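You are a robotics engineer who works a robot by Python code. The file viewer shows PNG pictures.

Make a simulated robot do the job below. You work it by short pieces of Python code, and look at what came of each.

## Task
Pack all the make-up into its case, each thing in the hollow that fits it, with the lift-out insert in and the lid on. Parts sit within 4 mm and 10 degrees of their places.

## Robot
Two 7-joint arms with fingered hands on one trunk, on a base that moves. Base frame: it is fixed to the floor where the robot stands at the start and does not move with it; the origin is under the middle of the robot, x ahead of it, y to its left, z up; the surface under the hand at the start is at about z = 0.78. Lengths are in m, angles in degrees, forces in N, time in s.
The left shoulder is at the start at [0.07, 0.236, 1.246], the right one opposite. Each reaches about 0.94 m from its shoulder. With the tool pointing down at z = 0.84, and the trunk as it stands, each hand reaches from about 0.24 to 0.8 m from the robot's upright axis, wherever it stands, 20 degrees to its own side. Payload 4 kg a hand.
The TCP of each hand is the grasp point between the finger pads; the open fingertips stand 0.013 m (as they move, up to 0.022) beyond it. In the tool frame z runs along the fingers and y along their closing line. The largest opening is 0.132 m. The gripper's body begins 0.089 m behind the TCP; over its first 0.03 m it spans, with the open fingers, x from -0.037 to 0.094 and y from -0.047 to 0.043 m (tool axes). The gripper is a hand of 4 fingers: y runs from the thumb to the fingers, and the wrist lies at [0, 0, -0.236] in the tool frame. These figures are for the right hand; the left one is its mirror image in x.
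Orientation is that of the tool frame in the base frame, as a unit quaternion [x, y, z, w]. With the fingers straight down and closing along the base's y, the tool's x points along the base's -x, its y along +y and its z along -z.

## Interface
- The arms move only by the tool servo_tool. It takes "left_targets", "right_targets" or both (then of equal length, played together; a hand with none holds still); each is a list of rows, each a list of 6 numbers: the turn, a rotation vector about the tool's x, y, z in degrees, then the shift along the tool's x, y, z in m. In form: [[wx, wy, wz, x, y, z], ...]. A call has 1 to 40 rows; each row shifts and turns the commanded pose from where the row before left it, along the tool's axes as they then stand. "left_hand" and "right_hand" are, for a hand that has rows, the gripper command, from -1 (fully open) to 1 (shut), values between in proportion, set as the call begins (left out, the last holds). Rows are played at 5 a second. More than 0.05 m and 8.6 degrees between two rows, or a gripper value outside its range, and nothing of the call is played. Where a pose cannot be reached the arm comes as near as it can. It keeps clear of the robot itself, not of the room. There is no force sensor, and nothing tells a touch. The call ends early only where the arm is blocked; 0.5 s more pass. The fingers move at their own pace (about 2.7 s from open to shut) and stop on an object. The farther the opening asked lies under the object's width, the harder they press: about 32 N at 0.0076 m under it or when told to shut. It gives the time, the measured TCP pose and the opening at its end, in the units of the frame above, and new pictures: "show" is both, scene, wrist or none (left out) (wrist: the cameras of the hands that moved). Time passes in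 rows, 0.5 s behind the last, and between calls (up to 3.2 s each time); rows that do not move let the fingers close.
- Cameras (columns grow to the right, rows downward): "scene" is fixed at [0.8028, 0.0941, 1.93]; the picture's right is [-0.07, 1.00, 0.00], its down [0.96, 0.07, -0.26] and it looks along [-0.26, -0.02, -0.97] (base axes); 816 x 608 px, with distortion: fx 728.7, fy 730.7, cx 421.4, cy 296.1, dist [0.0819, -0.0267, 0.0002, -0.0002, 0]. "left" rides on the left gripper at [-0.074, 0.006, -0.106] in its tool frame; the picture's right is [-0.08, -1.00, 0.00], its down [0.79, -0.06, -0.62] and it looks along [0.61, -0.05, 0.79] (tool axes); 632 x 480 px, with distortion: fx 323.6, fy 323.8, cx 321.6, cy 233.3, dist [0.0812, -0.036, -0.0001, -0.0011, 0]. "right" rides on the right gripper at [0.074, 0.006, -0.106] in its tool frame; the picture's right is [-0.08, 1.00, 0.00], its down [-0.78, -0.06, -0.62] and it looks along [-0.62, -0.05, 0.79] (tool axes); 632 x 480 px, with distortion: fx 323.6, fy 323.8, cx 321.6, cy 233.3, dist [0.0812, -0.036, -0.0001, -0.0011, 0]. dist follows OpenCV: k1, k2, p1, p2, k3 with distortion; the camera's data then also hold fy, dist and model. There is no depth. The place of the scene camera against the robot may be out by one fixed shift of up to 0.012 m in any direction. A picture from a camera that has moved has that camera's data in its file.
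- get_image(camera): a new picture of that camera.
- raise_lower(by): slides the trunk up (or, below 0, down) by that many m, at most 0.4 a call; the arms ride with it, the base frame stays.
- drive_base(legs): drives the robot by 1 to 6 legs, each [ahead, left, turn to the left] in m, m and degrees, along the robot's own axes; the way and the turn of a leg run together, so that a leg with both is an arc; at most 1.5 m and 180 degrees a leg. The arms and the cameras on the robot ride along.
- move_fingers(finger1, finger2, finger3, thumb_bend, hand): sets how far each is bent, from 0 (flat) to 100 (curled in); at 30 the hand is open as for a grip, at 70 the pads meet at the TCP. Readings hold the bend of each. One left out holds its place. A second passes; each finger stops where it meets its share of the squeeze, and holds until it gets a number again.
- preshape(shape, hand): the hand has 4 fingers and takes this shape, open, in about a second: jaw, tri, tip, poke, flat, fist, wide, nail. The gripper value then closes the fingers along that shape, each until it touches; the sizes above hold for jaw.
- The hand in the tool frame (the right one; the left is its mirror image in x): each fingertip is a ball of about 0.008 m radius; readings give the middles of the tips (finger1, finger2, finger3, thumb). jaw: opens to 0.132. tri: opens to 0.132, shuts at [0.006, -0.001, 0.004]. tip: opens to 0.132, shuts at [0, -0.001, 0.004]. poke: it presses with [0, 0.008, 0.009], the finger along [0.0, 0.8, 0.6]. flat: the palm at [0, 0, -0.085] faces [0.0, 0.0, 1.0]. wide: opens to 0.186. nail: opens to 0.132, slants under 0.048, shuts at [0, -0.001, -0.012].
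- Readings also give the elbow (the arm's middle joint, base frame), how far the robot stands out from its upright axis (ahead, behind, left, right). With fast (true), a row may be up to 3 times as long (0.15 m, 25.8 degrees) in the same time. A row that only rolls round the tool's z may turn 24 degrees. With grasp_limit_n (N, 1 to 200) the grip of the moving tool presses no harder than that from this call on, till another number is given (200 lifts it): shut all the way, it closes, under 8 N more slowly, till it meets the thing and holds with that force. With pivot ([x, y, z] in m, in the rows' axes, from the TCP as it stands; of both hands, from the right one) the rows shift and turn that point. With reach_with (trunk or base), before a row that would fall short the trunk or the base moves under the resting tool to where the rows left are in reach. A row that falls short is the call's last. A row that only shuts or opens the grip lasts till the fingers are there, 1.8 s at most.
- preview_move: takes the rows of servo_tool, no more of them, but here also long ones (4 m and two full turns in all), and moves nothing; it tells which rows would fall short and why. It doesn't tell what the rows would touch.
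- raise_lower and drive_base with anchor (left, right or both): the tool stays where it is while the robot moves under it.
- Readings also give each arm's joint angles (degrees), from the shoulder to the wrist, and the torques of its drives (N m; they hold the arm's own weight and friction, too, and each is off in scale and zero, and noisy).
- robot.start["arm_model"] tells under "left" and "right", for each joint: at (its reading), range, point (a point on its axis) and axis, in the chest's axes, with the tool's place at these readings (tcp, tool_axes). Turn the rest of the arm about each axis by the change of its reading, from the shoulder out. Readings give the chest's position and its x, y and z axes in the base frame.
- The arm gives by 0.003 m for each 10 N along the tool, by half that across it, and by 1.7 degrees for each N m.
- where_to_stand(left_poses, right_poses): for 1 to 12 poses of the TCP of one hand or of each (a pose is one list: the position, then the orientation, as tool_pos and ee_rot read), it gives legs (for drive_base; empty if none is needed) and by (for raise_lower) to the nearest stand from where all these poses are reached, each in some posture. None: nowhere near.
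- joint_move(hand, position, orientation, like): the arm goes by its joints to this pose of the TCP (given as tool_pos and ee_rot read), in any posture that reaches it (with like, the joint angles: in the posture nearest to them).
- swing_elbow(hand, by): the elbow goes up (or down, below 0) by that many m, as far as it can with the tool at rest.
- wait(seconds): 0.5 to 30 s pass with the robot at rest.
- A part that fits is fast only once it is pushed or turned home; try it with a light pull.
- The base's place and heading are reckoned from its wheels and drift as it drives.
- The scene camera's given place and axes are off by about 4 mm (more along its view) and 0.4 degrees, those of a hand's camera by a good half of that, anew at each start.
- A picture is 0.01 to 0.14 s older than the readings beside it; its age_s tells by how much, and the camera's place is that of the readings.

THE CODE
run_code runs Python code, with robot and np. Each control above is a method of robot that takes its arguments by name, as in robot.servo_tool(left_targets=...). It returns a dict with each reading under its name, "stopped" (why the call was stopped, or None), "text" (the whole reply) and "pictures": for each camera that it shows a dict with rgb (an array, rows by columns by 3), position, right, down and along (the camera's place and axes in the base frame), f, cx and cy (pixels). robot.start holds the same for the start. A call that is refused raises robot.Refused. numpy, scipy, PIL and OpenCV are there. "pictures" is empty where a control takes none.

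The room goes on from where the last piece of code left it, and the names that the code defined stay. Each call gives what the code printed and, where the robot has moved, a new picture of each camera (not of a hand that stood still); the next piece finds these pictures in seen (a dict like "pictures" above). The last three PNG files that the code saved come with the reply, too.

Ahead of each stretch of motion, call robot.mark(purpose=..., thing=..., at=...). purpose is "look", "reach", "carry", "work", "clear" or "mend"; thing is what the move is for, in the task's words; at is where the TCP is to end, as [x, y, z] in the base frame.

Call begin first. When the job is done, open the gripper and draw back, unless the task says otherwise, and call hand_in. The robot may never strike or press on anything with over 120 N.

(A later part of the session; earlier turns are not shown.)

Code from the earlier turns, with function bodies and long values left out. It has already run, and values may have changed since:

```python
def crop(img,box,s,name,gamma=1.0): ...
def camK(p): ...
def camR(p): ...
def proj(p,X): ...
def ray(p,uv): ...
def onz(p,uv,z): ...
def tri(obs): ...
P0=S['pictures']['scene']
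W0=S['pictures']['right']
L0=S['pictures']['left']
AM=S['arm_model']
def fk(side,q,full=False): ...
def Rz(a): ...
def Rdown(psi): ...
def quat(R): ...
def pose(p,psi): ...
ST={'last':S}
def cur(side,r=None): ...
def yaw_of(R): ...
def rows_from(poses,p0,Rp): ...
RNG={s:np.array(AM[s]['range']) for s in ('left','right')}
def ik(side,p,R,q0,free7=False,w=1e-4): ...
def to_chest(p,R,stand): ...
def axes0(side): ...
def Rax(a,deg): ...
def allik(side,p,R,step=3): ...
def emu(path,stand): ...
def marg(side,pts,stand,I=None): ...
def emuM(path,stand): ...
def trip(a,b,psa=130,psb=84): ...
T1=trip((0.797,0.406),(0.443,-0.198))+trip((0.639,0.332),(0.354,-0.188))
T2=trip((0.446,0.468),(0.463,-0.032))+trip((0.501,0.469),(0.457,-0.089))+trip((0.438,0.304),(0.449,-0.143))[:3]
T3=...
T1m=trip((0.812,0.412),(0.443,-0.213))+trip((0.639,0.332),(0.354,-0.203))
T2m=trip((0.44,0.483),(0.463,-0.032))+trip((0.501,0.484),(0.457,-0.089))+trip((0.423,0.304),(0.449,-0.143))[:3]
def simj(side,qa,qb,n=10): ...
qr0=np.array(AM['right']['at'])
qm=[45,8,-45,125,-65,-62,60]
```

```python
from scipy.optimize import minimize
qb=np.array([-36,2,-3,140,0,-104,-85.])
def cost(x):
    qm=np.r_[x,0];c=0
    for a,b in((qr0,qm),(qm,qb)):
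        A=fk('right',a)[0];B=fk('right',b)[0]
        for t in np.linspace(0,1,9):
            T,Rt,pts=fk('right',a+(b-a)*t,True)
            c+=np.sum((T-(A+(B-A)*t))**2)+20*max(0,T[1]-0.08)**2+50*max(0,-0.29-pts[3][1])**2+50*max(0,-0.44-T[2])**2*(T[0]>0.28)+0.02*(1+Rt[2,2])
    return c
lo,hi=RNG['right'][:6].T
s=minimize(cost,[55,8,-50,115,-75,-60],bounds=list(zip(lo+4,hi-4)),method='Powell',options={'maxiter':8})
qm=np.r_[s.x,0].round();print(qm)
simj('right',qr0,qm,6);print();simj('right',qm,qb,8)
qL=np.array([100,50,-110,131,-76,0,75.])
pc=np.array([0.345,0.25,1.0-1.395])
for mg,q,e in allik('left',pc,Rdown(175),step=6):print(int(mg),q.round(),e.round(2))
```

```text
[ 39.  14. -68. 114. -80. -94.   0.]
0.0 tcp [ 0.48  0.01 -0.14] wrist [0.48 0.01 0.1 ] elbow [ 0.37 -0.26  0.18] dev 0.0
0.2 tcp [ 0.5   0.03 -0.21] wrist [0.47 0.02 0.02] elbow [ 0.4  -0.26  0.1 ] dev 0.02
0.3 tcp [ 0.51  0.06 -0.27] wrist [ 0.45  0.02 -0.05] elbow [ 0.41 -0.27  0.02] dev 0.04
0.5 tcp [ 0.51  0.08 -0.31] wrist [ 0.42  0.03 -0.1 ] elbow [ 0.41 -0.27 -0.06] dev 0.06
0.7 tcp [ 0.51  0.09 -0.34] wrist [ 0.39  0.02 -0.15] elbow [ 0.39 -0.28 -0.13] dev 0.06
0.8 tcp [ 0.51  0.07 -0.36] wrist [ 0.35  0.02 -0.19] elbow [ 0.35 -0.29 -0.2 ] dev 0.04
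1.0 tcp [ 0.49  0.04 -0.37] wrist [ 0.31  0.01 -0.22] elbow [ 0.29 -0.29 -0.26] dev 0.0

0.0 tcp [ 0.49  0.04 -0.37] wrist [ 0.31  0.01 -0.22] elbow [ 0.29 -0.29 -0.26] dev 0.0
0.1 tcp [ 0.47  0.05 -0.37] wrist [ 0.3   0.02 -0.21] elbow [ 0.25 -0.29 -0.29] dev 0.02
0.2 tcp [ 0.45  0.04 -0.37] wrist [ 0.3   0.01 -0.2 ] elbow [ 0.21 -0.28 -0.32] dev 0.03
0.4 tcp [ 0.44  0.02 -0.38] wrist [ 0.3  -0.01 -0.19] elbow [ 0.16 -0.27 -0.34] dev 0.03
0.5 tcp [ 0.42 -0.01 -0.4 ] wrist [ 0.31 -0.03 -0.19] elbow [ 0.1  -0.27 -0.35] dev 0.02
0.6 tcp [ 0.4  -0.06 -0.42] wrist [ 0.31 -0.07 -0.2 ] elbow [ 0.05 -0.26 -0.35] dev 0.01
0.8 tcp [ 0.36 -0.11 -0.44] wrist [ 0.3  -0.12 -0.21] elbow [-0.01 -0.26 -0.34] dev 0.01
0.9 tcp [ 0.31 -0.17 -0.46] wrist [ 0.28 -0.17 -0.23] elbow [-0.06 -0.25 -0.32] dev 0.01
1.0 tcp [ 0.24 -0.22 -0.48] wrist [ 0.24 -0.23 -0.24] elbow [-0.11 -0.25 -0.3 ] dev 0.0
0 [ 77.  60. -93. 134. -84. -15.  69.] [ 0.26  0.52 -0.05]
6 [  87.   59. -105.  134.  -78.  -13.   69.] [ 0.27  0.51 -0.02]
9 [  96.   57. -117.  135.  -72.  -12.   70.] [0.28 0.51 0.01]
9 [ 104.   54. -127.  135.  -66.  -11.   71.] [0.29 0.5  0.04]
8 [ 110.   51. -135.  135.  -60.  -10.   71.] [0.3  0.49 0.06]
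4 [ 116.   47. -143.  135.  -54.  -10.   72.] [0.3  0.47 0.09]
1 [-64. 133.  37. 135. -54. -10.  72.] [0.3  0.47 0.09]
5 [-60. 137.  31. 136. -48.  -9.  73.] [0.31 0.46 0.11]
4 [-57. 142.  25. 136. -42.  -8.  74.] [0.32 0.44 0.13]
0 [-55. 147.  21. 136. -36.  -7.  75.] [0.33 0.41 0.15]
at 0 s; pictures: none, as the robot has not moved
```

```python
PIC={'s0':P0,'r0':W0,'l0':L0}
def upd(r):
    ST['last']=r
    if r.get('stopped'): print('STOPPED',r['stopped'])
    return r
def brief(r,side='left'):
    p,R=cur(side,r)
    print('t',r['time'],side,p.round(4),'yaw',round(yaw_of(R),1),'tilt',(np.degrees(R[:2,2])).round(1),'open',r[side+'_opening'],'q',r[side+'_joint angles'],'chest z',r['chest position'][2])
robot.mark(purpose='reach',thing='make-up on the tray',at=[0.365,0.37,1.0])
r=upd(robot.raise_lower(by=0.15))
r=upd(robot.drive_base(legs=[[0,0.12,0]]));print(r['robot x, y, heading'],r['chest position'],r['stands out'])
def chest(r=None):
    r=r or ST['last'];return np.array(r['chest position']),np.array(r['chest axes']).T
def jmove(side,q):
    c,Rc=chest();T,Rt=fk(side,q)
    return upd(robot.joint_move(hand=side,position=(c+Rc@T).tolist(),orientation=quat(Rc@Rt),like=[float(x) for x in q]))
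c,Rc=chest()
robot.mark(purpose='clear',thing='case',at=(c+Rc@fk('right',qb)[0]).round(3).tolist())
r=jmove('right',qm);brief(r,'right');print(r['stands out'],r['right_elbow'])
g=robot.get_image(camera='right');print(g.keys());PIC['r1']=g['pictures']['right']
```

```text
[-0.0013, 0.1223, -0.0] [0.0037, 0.1282, 1.3937] [0.531, 0.288, 0.6, 0.31]
t 8.4 right [0.4953 0.1624 1.0219] yaw 47.6 tilt [44.5  6.1] open 0.1317 q [41.2, 15.6, -71.5, 115.0, -72.0, -93.1, -4.5] chest z 1.3946
[0.555, 0.288, 0.598, 0.368] [0.3049, -0.1805, 1.1424]
dict_keys(['stopped', 'text', 'taken', 'pictures'])
at 8 s; pictures: scene, right, left
```

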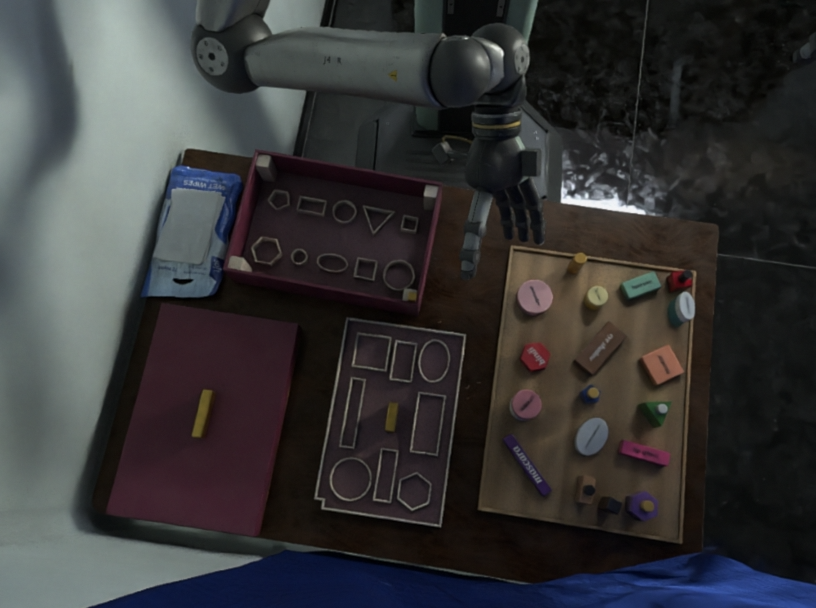

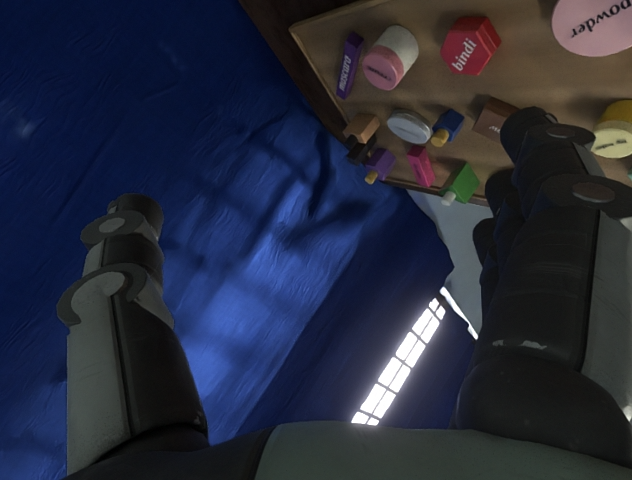

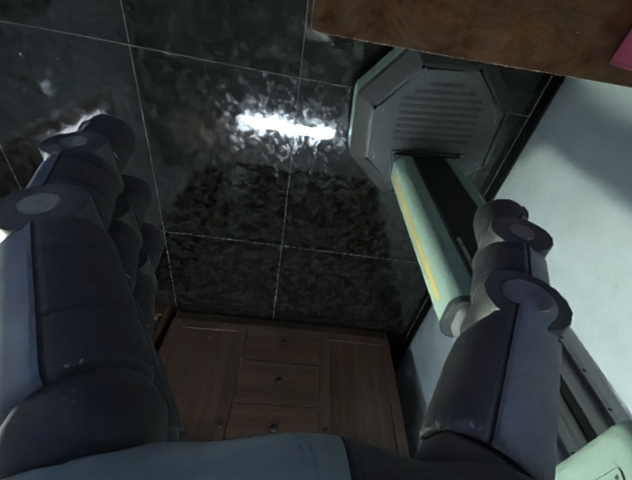

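```python
PIC['l1']=seen['left']
r=jmove('right',qb);brief(r,'right');print(r['stands out'],r['right_elbow'])
robot.mark(purpose='reach',thing='make-up on the tray',at=[0.35,0.375,1.0])
c,Rc=chest()
r=upd(robot.joint_move(hand='left',position=(c+Rc@np.array([0.35,0.25,-0.395])).tolist(),orientation=quat(Rdown(175)),like=[96,57,-117,135,-72,-12,70]));brief(r);print(r['left_elbow'])
PIC['l2']=robot.get_image(camera='left')['pictures']['left']
crop(PIC['l2']['rgb'],(0,0,632,160),2,'a.png',0.45)
```

```text
t 12.5 right [ 0.245  -0.1013  0.9157] yaw -1.6 tilt [0.1 0.3] open 0.1317 q [-36.2, 1.7, -2.7, 140.2, 0.6, -103.8, -85.9] chest z 1.3948
[0.438, 0.288, 0.597, 0.311] [-0.1096, -0.1247, 1.0942]
t 17.6 left [0.3501 0.3738 0.9994] yaw 175.2 tilt [ 0. -0.] open 0.1319 q [93.3, 57.3, -113.0, 134.5, -74.0, -12.8, 70.2] chest z 1.3946
[0.2816, 0.635, 1.3949]
at 18 s; pictures: scene, right, left, a.png
```

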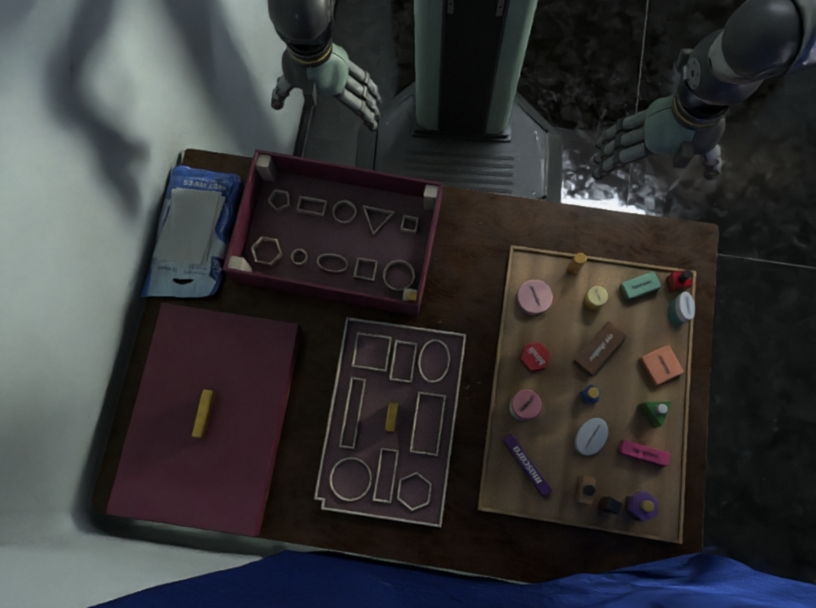

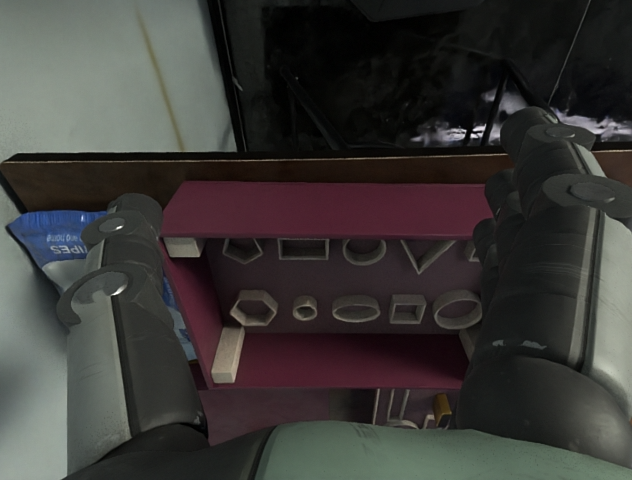

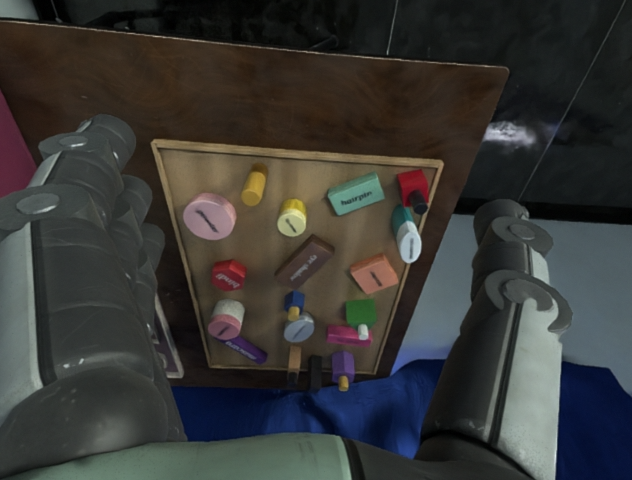

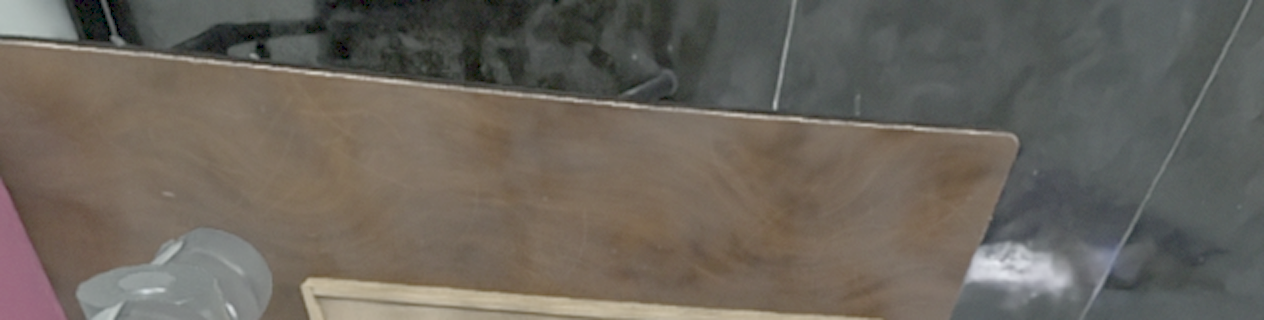

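```python
PIC['r2']=robot.get_image(camera='right')['pictures']['right']
def avgpic(cam,n=6):
    ps=[robot.get_image(camera=cam)['pictures'][cam] for i in range(n)]
    p=dict(ps[-1]);a=np.array([x['rgb'] for x in ps],float)
    p['rgbf']=a.mean(0).astype(np.float32);p['rgb']=a.mean(0).round().astype(np.uint8);p['sd']=a.std(0).mean()
    p['position']=np.mean([x['position'] for x in ps],0)
    p['possd']=np.std([x['position'] for x in ps],0)
    return p
PIC['s1']=avgpic('scene',12);print(PIC['s1']['sd'])
PIC['r2']=avgpic('right',4);PIC['l2']=avgpic('left',4);print(PIC['l2']['sd'],PIC['l2']['possd'])
crop(PIC['r2']['rgb'],(200,0,632,170),3,'a.png',0.4)
crop(PIC['l2']['rgb'],(140,130,460,400),4,'b.png',0.8)
print(onz(PIC['r2'],[(283,68),(505,60)],0.01).round(3),onz(PIC['l2'],[(335,38),(110,15)],0.01).round(3))
for z in(0.1,0.2,0.3):print(onz(PIC['r2'],[(372,22),(485,5),(350,0)],z).round(3).tolist())
```

```text
0.9354921236501532
2.803161251981044 [0. 0. 0.]
[[ 0.364 -0.217  0.01 ]
 [ 0.414  0.392  0.01 ]] [[ 0.422  0.413  0.01 ]
 [ 0.372 -0.204  0.01 ]]
[[0.274, 0.02, 0.1], [0.273, 0.275, 0.1], [0.228, -0.03, 0.1]]
[[0.263, 0.007, 0.2], [0.262, 0.235, 0.2], [0.222, -0.037, 0.2]]
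[[0.252, -0.005, 0.3], [0.251, 0.195, 0.3], [0.216, -0.044, 0.3]]
at 18 s; pictures: a.png, b.png
```

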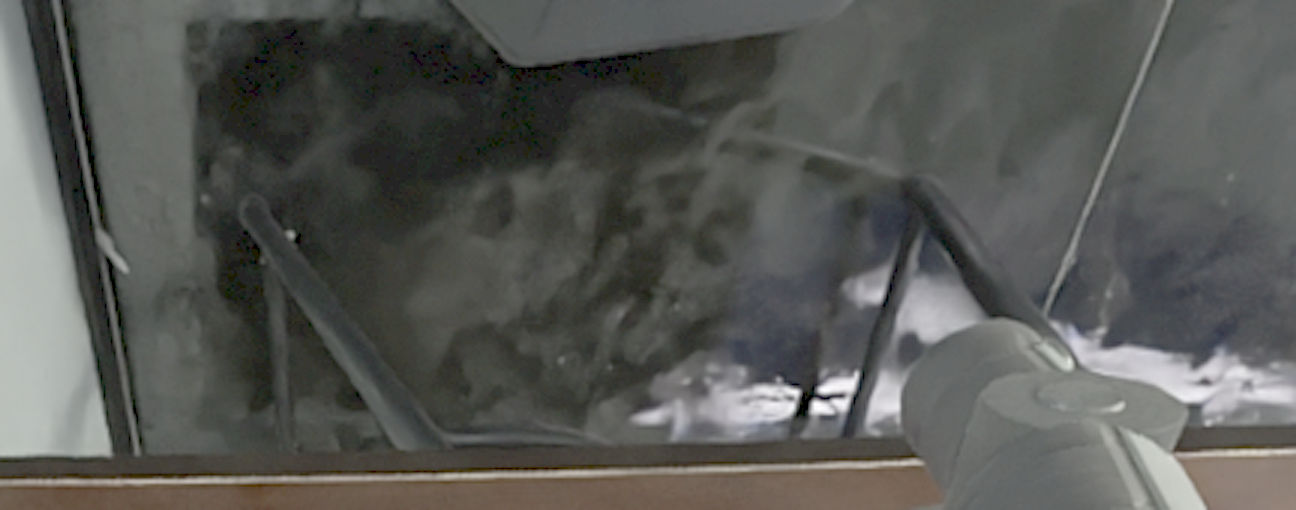

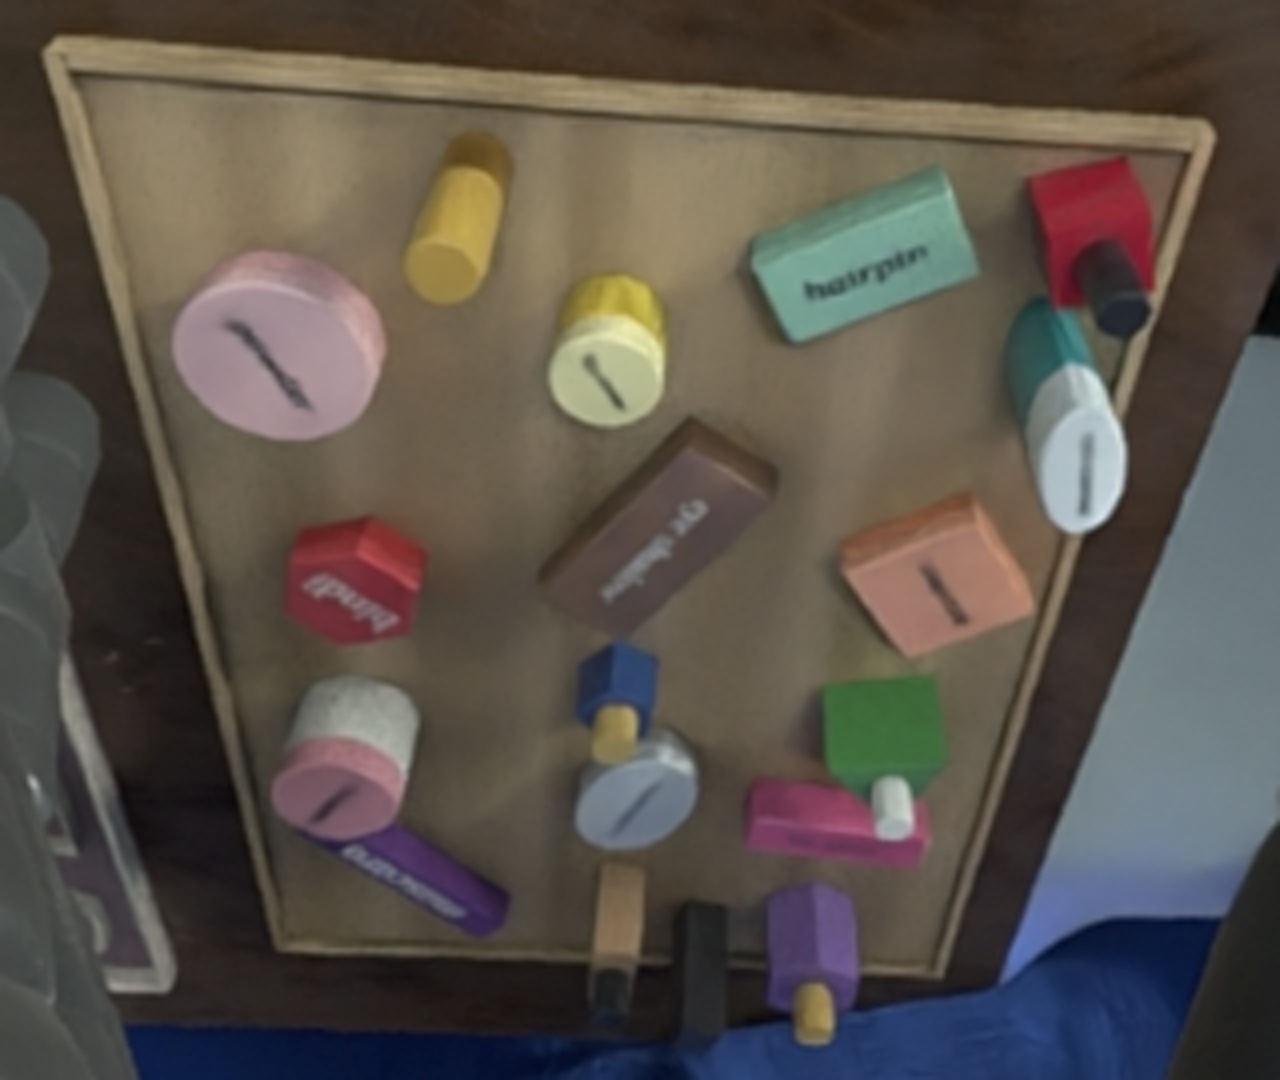

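```python
def emuL(path,stand):
    x,y,h,dz=stand
    bx,by,bh=ST['last']['robot x, y, heading']
    ps=[(Rz(bh)@Rz(-h)@(np.array(p)-[x,y,dz-0.15])+[bx,by,0],Rdown(psi-h+bh)) for p,psi in path]
    r=robot.preview_move(left_targets=rows_from(ps,*cur('left')))
    return r['text'].split('\n')[0].replace('left hand would fall short','').replace('(1 is at the shoulder)','')[:90]
def trip(a,b,psa=130,psb=84):
    return [((a[0],a[1],0.91),psa),((a[0],a[1],0.825),psa),((a[0],a[1],0.91),psa),((b[0],b[1]+0.1,0.95),psb),((b[0],b[1],0.95),psb),((b[0],b[1],0.83),psb),((b[0],b[1],0.95),psb)]
pre=[((0.52,0.33,0.97),150)]
TT=[pre+trip((0.805,0.41),(0.443,-0.205))+trip((0.639,0.332),(0.35,-0.195)),
pre+trip((0.44,0.475),(0.463,-0.032))+trip((0.501,0.475),(0.457,-0.089))+trip((0.43,0.304),(0.449,-0.143))[:3],
pre+trip((0.805,0.356),(0.375,0.031))+[((0.70,0.028,0.92),84),((0.70,0.028,0.81),84),((0.70,0.028,0.93),84),((0.41,-0.08,0.97),170),((0.76,0.24,0.9),130),((0.76,0.24,0.795),130),((0.72,0.42,0.795),130)]]
for st in [(0.03,0.11,-28,0.15),(0.04,0.11,-27,0.15),(0.05,0.10,-25,0.15),(0.06,0.09,-23,0.15),(0.07,0.08,-21,0.15),(0.05,0.12,-26,0.15),(0.06,0.11,-24,0.15),(0.06,0.10,-24,0.17)]:
    print(st,[emuL(T,st) for T in TT])
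```

```text
(0.03, 0.11, -28, 0.15) ['every row is in reach', 'every row is in reach', 'every row is in reach']
(0.04, 0.11, -27, 0.15) ['every row is in reach', 'every row is in reach', 'every row is in reach']
(0.05, 0.1, -25, 0.15) ['every row is in reach', 'every row is in reach', 'every row is in reach']
(0.06, 0.09, -23, 0.15) ['every row is in reach', 'every row is in reach', 'every row is in reach']
(0.07, 0.08, -21, 0.15) ['every row is in reach', 'every row is in reach', 'every row is in reach']
(0.05, 0.12, -26, 0.15) ['every row is in reach', 'every row is in reach', 'every row is in reach']
(0.06, 0.11, -24, 0.15) ['every row is in reach', 'every row is in reach', 'every row is in reach']
(0.06, 0.1, -24, 0.17) ['every row is in reach', 'every row is in reach', 'every row is in reach']
at 18 s; pictures: scene
```

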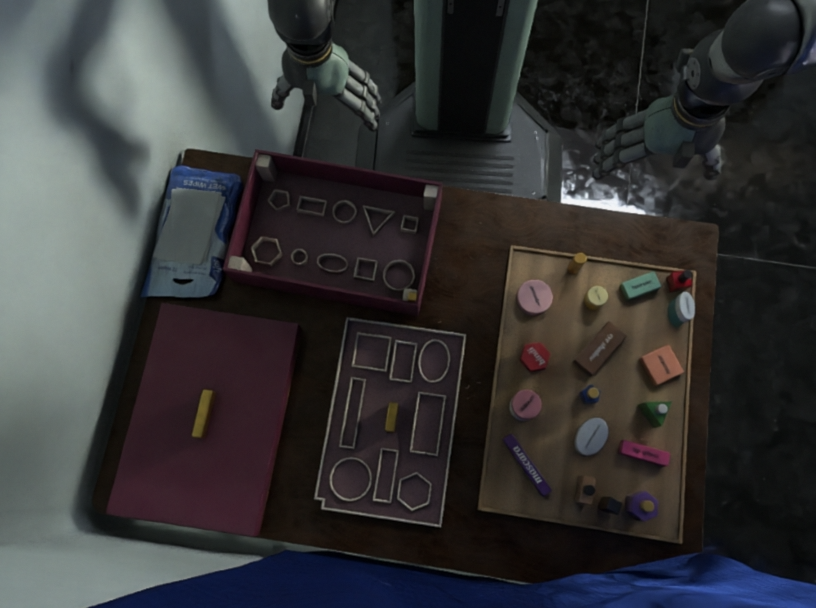

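```python
robot.mark(purpose='reach',thing='make-up on the tray',at=[0.473,0.189,1.0])
r=upd(robot.drive_base(legs=[[0.052,0,-25]]));print(r['robot x, y, heading'],r['chest position'],r['stands out']);brief(r);brief(r,'right')
PIC['l3']=avgpic('left',5);PIC['r3']=avgpic('right',5);PIC['s2']=avgpic('scene',8)
for k in('l2','l3'):print(k,PIC[k]['position'],PIC[k]['along'])
```

```text
[0.0491, 0.1152, -24.9] [0.0551, 0.1105, 1.3956] [0.425, 0.288, 0.588, 0.311]
t 19.7 left [0.4754 0.1912 0.9998] yaw 150.2 tilt [ 0. -0.] open 0.1319 q [93.3, 57.3, -113.0, 134.5, -74.1, -12.8, 70.2] chest z 1.3956
t 19.7 right [ 0.181  -0.1959  0.9157] yaw -26.5 tilt [0.1 0.2] open 0.1317 q [-36.3, 1.9, -2.7, 140.1, 0.5, -103.7, -85.7] chest z 1.3956
l2 [0.2772 0.3747 1.1058] [ 0.6158 -0.0039 -0.7878]
l3 [0.4079 0.2246 1.1053] [ 0.5572 -0.2625 -0.7877]
at 20 s; pictures: scene, right, left
```

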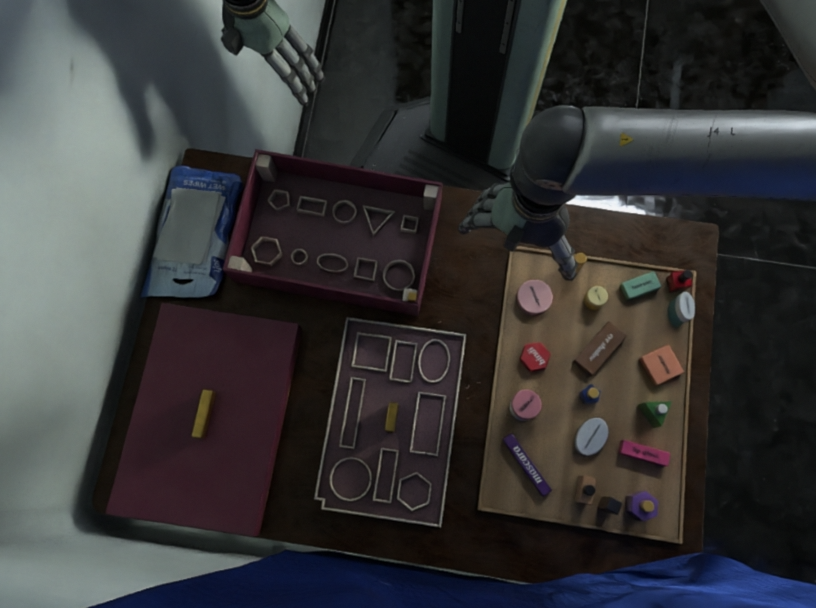

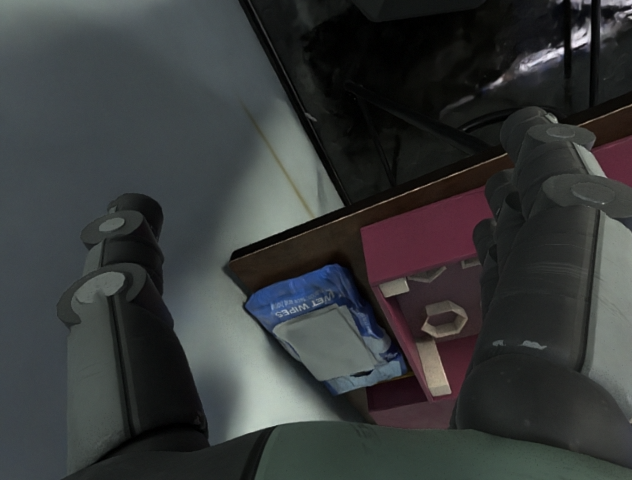

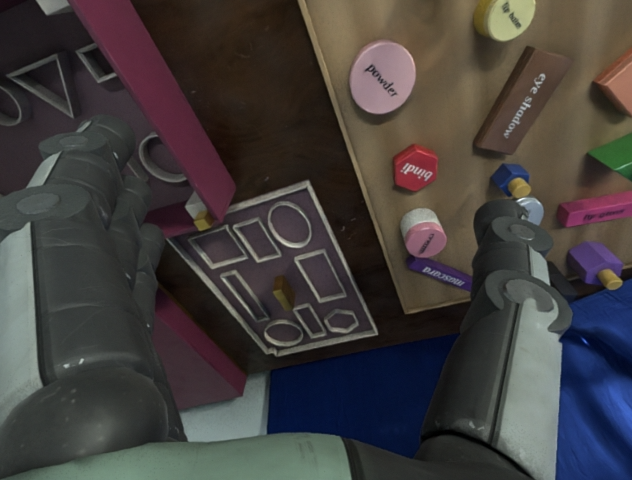

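```python
src=r'''
import numpy as np, cv2
from scipy.spatial.transform import Rotation as Rot
from PIL import Image
PAR={};PRI={}
def par(n,v,sd=None):
    PAR[n]=float(v)
    if sd is not None: PRI[n]=(float(v),sd)
def six(n,P): return np.array([P[n+k] for k in('.x','.y','.z','.a','.b','.c')])
def mk6(n,st,sr):
    for k in('.x','.y','.z'):par(n+k,0,st)
    for k in('.a','.b','.c'):par(n+k,0,sr)
def rv(v):
    return cv2.Rodrigues(np.radians(np.array(v,float)))[0]
def rz(a):
    c,s=np.cos(np.radians(a)),np.sin(np.radians(a));return np.array([[c,-s,0],[s,c,0],[0,0,1.]])
def campars(k):
    p=PIC[k];n=[p['cam']+s for s in('.x','.y','.z','.a','.b','.c')]
    if p['cam']!='scene':
        n+=[k+s for s in('.x','.y','.z','.a','.b','.c')]
        if p['frame']!='C':n+=[p['frame']+s for s in('.x','.y','.c')]
    return n
def reg(k,p,cam,frame='C'):
    PIC[k]=p;p['cam']=cam;p['frame']=frame;p['R0']=camR(p)
    if cam!='scene':mk6(k,0.0003,0.06)
    img=p.get('rgbf',p['rgb']).astype(np.float32)
    p['img']=cv2.GaussianBlur(255*(img/255)**0.7,(0,0),0.6)
def cam(k,P=None):
    P=P or PAR;p=PIC[k];e=six(p['cam'],P)
    if p['cam']!='scene':e=e+six(k,P)
    R=rv(e[3:])@p['R0'];c=p['position']+e[:3]@p['R0']
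    if p['cam']!='scene' and p['frame']!='C':
        f=p['frame'];F=rz(P[f+'.c']);c=F@c+[P[f+'.x'],P[f+'.y'],0];R=R@F.T
    return dict(position=c,R=R,right=R[0],down=R[1],along=R[2],f=p['f'],fy=p['fy'],cx=p['cx'],cy=p['cy'],dist=p['dist'])
def pj(p,X):
    c=(np.atleast_2d(X)-p['position'])@p['R'].T
    z=np.maximum(c[:,2],1e-3);x=c[:,0]/z;y=c[:,1]/z
    k1,k2,p1,p2,k3=p['dist'];r2=np.minimum(x*x+y*y,2.0)
    d=1+k1*r2+k2*r2*r2
    return np.c_[p['f']*(x*d+2*p1*x*y+p2*(r2+2*x*x))+p['cx'],p['fy']*(y*d+p1*(r2+2*y*y)+2*p2*x*y)+p['cy']]
def gn(blocks,free,iters=4,c=1.0,ret=False):
    # blocks: (fun(P)->residuals, parameter names, weights)
    free=[n for n in dict.fromkeys(free)];ix={n:i for i,n in enumerate(free)}
    for it in range(iters):
        H=np.zeros((len(free),)*2);g=np.zeros(len(free))
        for f,names,w0 in blocks:
            ns=[n for n in dict.fromkeys(names) if n in ix]
            if not ns:continue
            r=f(PAR);J=np.zeros((len(r),len(ns)))
            for j,n in enumerate(ns):
                h=0.01 if n[-2:] in('.a','.b','.c') else 1e-5
                v=PAR[n];PAR[n]=v+h;J[:,j]=(f(PAR)-r)/h;PAR[n]=v
            w=w0/(1+(r/c)**2);I=[ix[n] for n in ns]
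            H[np.ix_(I,I)]+=J.T@(J*w[:,None]);g[I]+=J.T@(w*r)
        for n,i in ix.items():
            if n in PRI:m,s=PRI[n];H[i,i]+=1/s**2;g[i]+=(PAR[n]-m)/s**2
            H[i,i]+=1/(10. if n[-2:] in('.a','.b','.c') else 0.01)**2
        d=-np.linalg.solve(H,g)
        for n,i in ix.items():PAR[n]+=d[i]
    if ret:return dict(zip(free,np.sqrt(np.diag(np.linalg.inv(H)))))
'''
exec(src)
mk6('scene',0.009,0.4);mk6('left',0.002,0.2);mk6('right',0.002,0.2)
for f in'AB':par(f+'.x',0,0.005);par(f+'.y',0,0.005);par(f+'.c',0,0.5)
for k,c_,f in[('s1','scene','C'),('s2','scene','C'),('r0','right','A'),('r1','right','B'),('r2','right','B'),('l2','left','B'),('l3','left','C'),('r3','right','C')]:reg(k,PIC[k],c_,f)
def cp(o,s,d):return {k:(o[0]+(v[0]+.5)/s-.5,o[1]+(v[1]+.5)/s-.5) for k,v in d.items()}
ob={}
ob['s1']=cp((470,230),4,dict(tNL=(163,62),tNR=(905,162),tFR=(850,1253),tFL=(33,1118),lip=(442,112),powder=(260,266),balm=(511,263),hp0=(613,208),hp1=(738,168),hp2=(766,225),hp3=(637,272),polish=(869,180),teal=(866,305),bindi=(262,508),or0=(690,508),or1=(795,460),or2=(857,568),or3=(750,618),blue=(492,652),tri=(769,715),cream=(228,697),oval=(489,825),found=(478,1041),black=(577,1103),hexp=(711,1105)))
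ob['s1'].update(cp((300,305),5,dict(i0=(232,62),i1=(833,147),i2=(708,1112),i3=(73,972),ih=(457,558))))
ob['s1'].update(cp((210,135),5,dict(key=(1012,810),cFR=(68,672),cFL=(1055,850),cNR=(228,72),hHex=(280,578),hBig=(945,698),pFR=(150,655))))
ob['l2']=cp((140,130),4,dict(tNL=(47,45),tNR=(1215,127),tFR=(940,978),tFL=(275,950),lip=(446,267),powder=(276,360),balm=(607,380),hp0=(752,262),hp1=(950,187),hp2=(980,272),hp3=(793,343),polish=(1121,311),teal=(1081,468),bindi=(352,605),or0=(843,567),or1=(985,520),or2=(1033,610),or3=(908,657),blue=(613,743),tri=(893,822),cream=(335,800),oval=(636,803),found=(610,1003),black=(703,1030),hexp=(815,1027)))
ob['l3']=dict(powder=(383,78),bindi=(415,171),cream=(426,241),blue=(521,188),hexp=(613,282),i1=(309,181),i2=(378,334),tFL=(404,313),balm=(511,13))
ob['r0']=cp((0,0),3,dict(i0=(805,351),i2=(1171,835),i3=(852,822),ih=(1020,660),key=(1063,325),cFR=(208,297),cFL=(1090,346),hHex=(350,88),hBig=(977,127)))
ob['r0'].update(cp((400,0),4,dict(powder=(525,180),tFL=(83,1062))))
ob['r2']=dict(cFR=(207,389),cNR=(161,237),hHex=(252,312),hBig=(459,314))
ob['r3']=dict(cFR=(429,401),cNR=(370,284),hHex=(443,322))
names=[n for n in ob['s1'] if sum(n in o for o in ob.values())>1]
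for n in names:
    X,_=tri([(PIC[k],o[n]) for k,o in ob.items() if n in o])
    for s_,v in zip('xyz',X):par('P'+n+'.'+s_,v)
bl=[]
for k,o in ob.items():
    ns=[n for n in o if n in names];uv=np.array([o[n] for n in ns])
    bl.append((lambda P,k=k,ns=ns,uv=uv:(pj(cam(k,P),np.array([[P['P'+n+'.'+s] for s in'xyz'] for n in ns]))-uv).ravel(),campars(k)+['P'+n+'.'+s for n in ns for s in'xyz'],np.full(2*len(ns),2.)))
gn(bl,list(PAR),5,c=10);sd=gn(bl,list(PAR),5,c=1,ret=True)
for (f,_,_),k in zip(bl,ob):print(k,np.abs(f(PAR)).round(1).max(),np.std(f(PAR)).round(2))
for c_ in('scene','left','right'):print(c_,six(c_,PAR).round(4))
print({k:round(PAR[k],4) for k in PAR if k[:2] in('A.','B.')})
for n in names:print(n,[round(PAR['P'+n+'.'+s],4) for s in'xyz'])
crop(PIC['s1']['rgb'],(215,140,455,320),5,'a.png',0.6)
crop(PIC['s1']['rgb'],(470,230,720,560),4,'b.png',0.7)
```

```text
s1 2.0 0.38
l2 0.7 0.24
l3 0.8 0.29
r0 0.8 0.27
r2 6.7 2.73
r3 0.9 0.4
scene [-0.0092 -0.002   0.0007  0.1563  0.0154 -0.2214]
left [ 0.0007 -0.0008 -0.0004 -0.0137  0.0344  0.0071]
right [ 0.0001  0.0008  0.0004  0.0491 -0.0507 -0.0298]
{'A.x': np.float64(-0.0008), 'A.y': np.float64(0.001), 'A.c': np.float64(0.0218), 'B.x': np.float64(-0.0032), 'B.y': np.float64(-0.0), 'B.c': np.float64(-0.0741)}
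tNL [np.float64(0.4043), np.float64(0.2028), np.float64(0.786)]
tNR [np.float64(0.4273), np.float64(0.5018), np.float64(0.788)]
tFR [np.float64(0.8462), np.float64(0.4677), np.float64(0.7915)]
tFL [np.float64(0.8233), np.float64(0.1685), np.float64(0.7887)]
lip [np.float64(0.4361), np.float64(0.3064), np.float64(0.84)]
powder [np.float64(0.4918), np.float64(0.2436), np.float64(0.8006)]
balm [np.float64(0.4879), np.float64(0.3393), np.float64(0.815)]
hp0 [np.float64(0.4586), np.float64(0.3804), np.float64(0.8017)]
hp1 [np.float64(0.4378), np.float64(0.4322), np.float64(0.799)]
hp2 [np.float64(0.4618), np.float64(0.4422), np.float64(0.8024)]
hp3 [np.float64(0.4848), np.float64(0.3916), np.float64(0.8026)]
polish [np.float64(0.4517), np.float64(0.4702), np.float64(0.8376)]
teal [np.float64(0.5017), np.float64(0.4681), np.float64(0.8382)]
bindi [np.float64(0.5899), np.float64(0.2464), np.float64(0.8014)]
or0 [np.float64(0.5774), np.float64(0.4112), np.float64(0.7993)]
or1 [np.float64(0.5556), np.float64(0.4539), np.float64(0.8001)]
or2 [np.float64(0.5964), np.float64(0.4751), np.float64(0.8006)]
or3 [np.float64(0.6189), np.float64(0.4344), np.float64(0.8013)]
blue [np.float64(0.6416), np.float64(0.3325), np.float64(0.8196)]
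tri [np.float64(0.6602), np.float64(0.4286), np.float64(0.8387)]
cream [np.float64(0.6665), np.float64(0.2326), np.float64(0.8231)]
oval [np.float64(0.7044), np.float64(0.3357), np.float64(0.7992)]
found [np.float64(0.7838), np.float64(0.3238), np.float64(0.8356)]
black [np.float64(0.8022), np.float64(0.3594), np.float64(0.837)]
hexp [np.float64(0.7991), np.float64(0.4058), np.float64(0.8384)]
i0 [np.float64(0.5454), np.float64(-0.0549), np.float64(0.7916)]
i1 [np.float64(0.5591), np.float64(0.1384), np.float64(0.7885)]
i2 [np.float64(0.8519), np.float64(0.1161), np.float64(0.7918)]
i3 [np.float64(0.8255), np.float64(-0.076), np.float64(0.7915)]
ih [np.float64(0.6984), np.float64(0.0296), np.float64(0.8114)]
key [np.float64(0.5218), np.float64(0.0496), np.float64(0.8587)]
cFR [np.float64(0.4963), np.float64(-0.2451), np.float64(0.8485)]
cFL [np.float64(0.532), np.float64(0.0602), np.float64(0.8519)]
cNR [np.float64(0.2942), np.float64(-0.2191), np.float64(0.8495)]
hHex [np.float64(0.4444), np.float64(-0.1961), np.float64(0.7963)]
hBig [np.float64(0.4699), np.float64(0.0237), np.float64(0.7978)]
at 20 s; pictures: a.png, b.png
```

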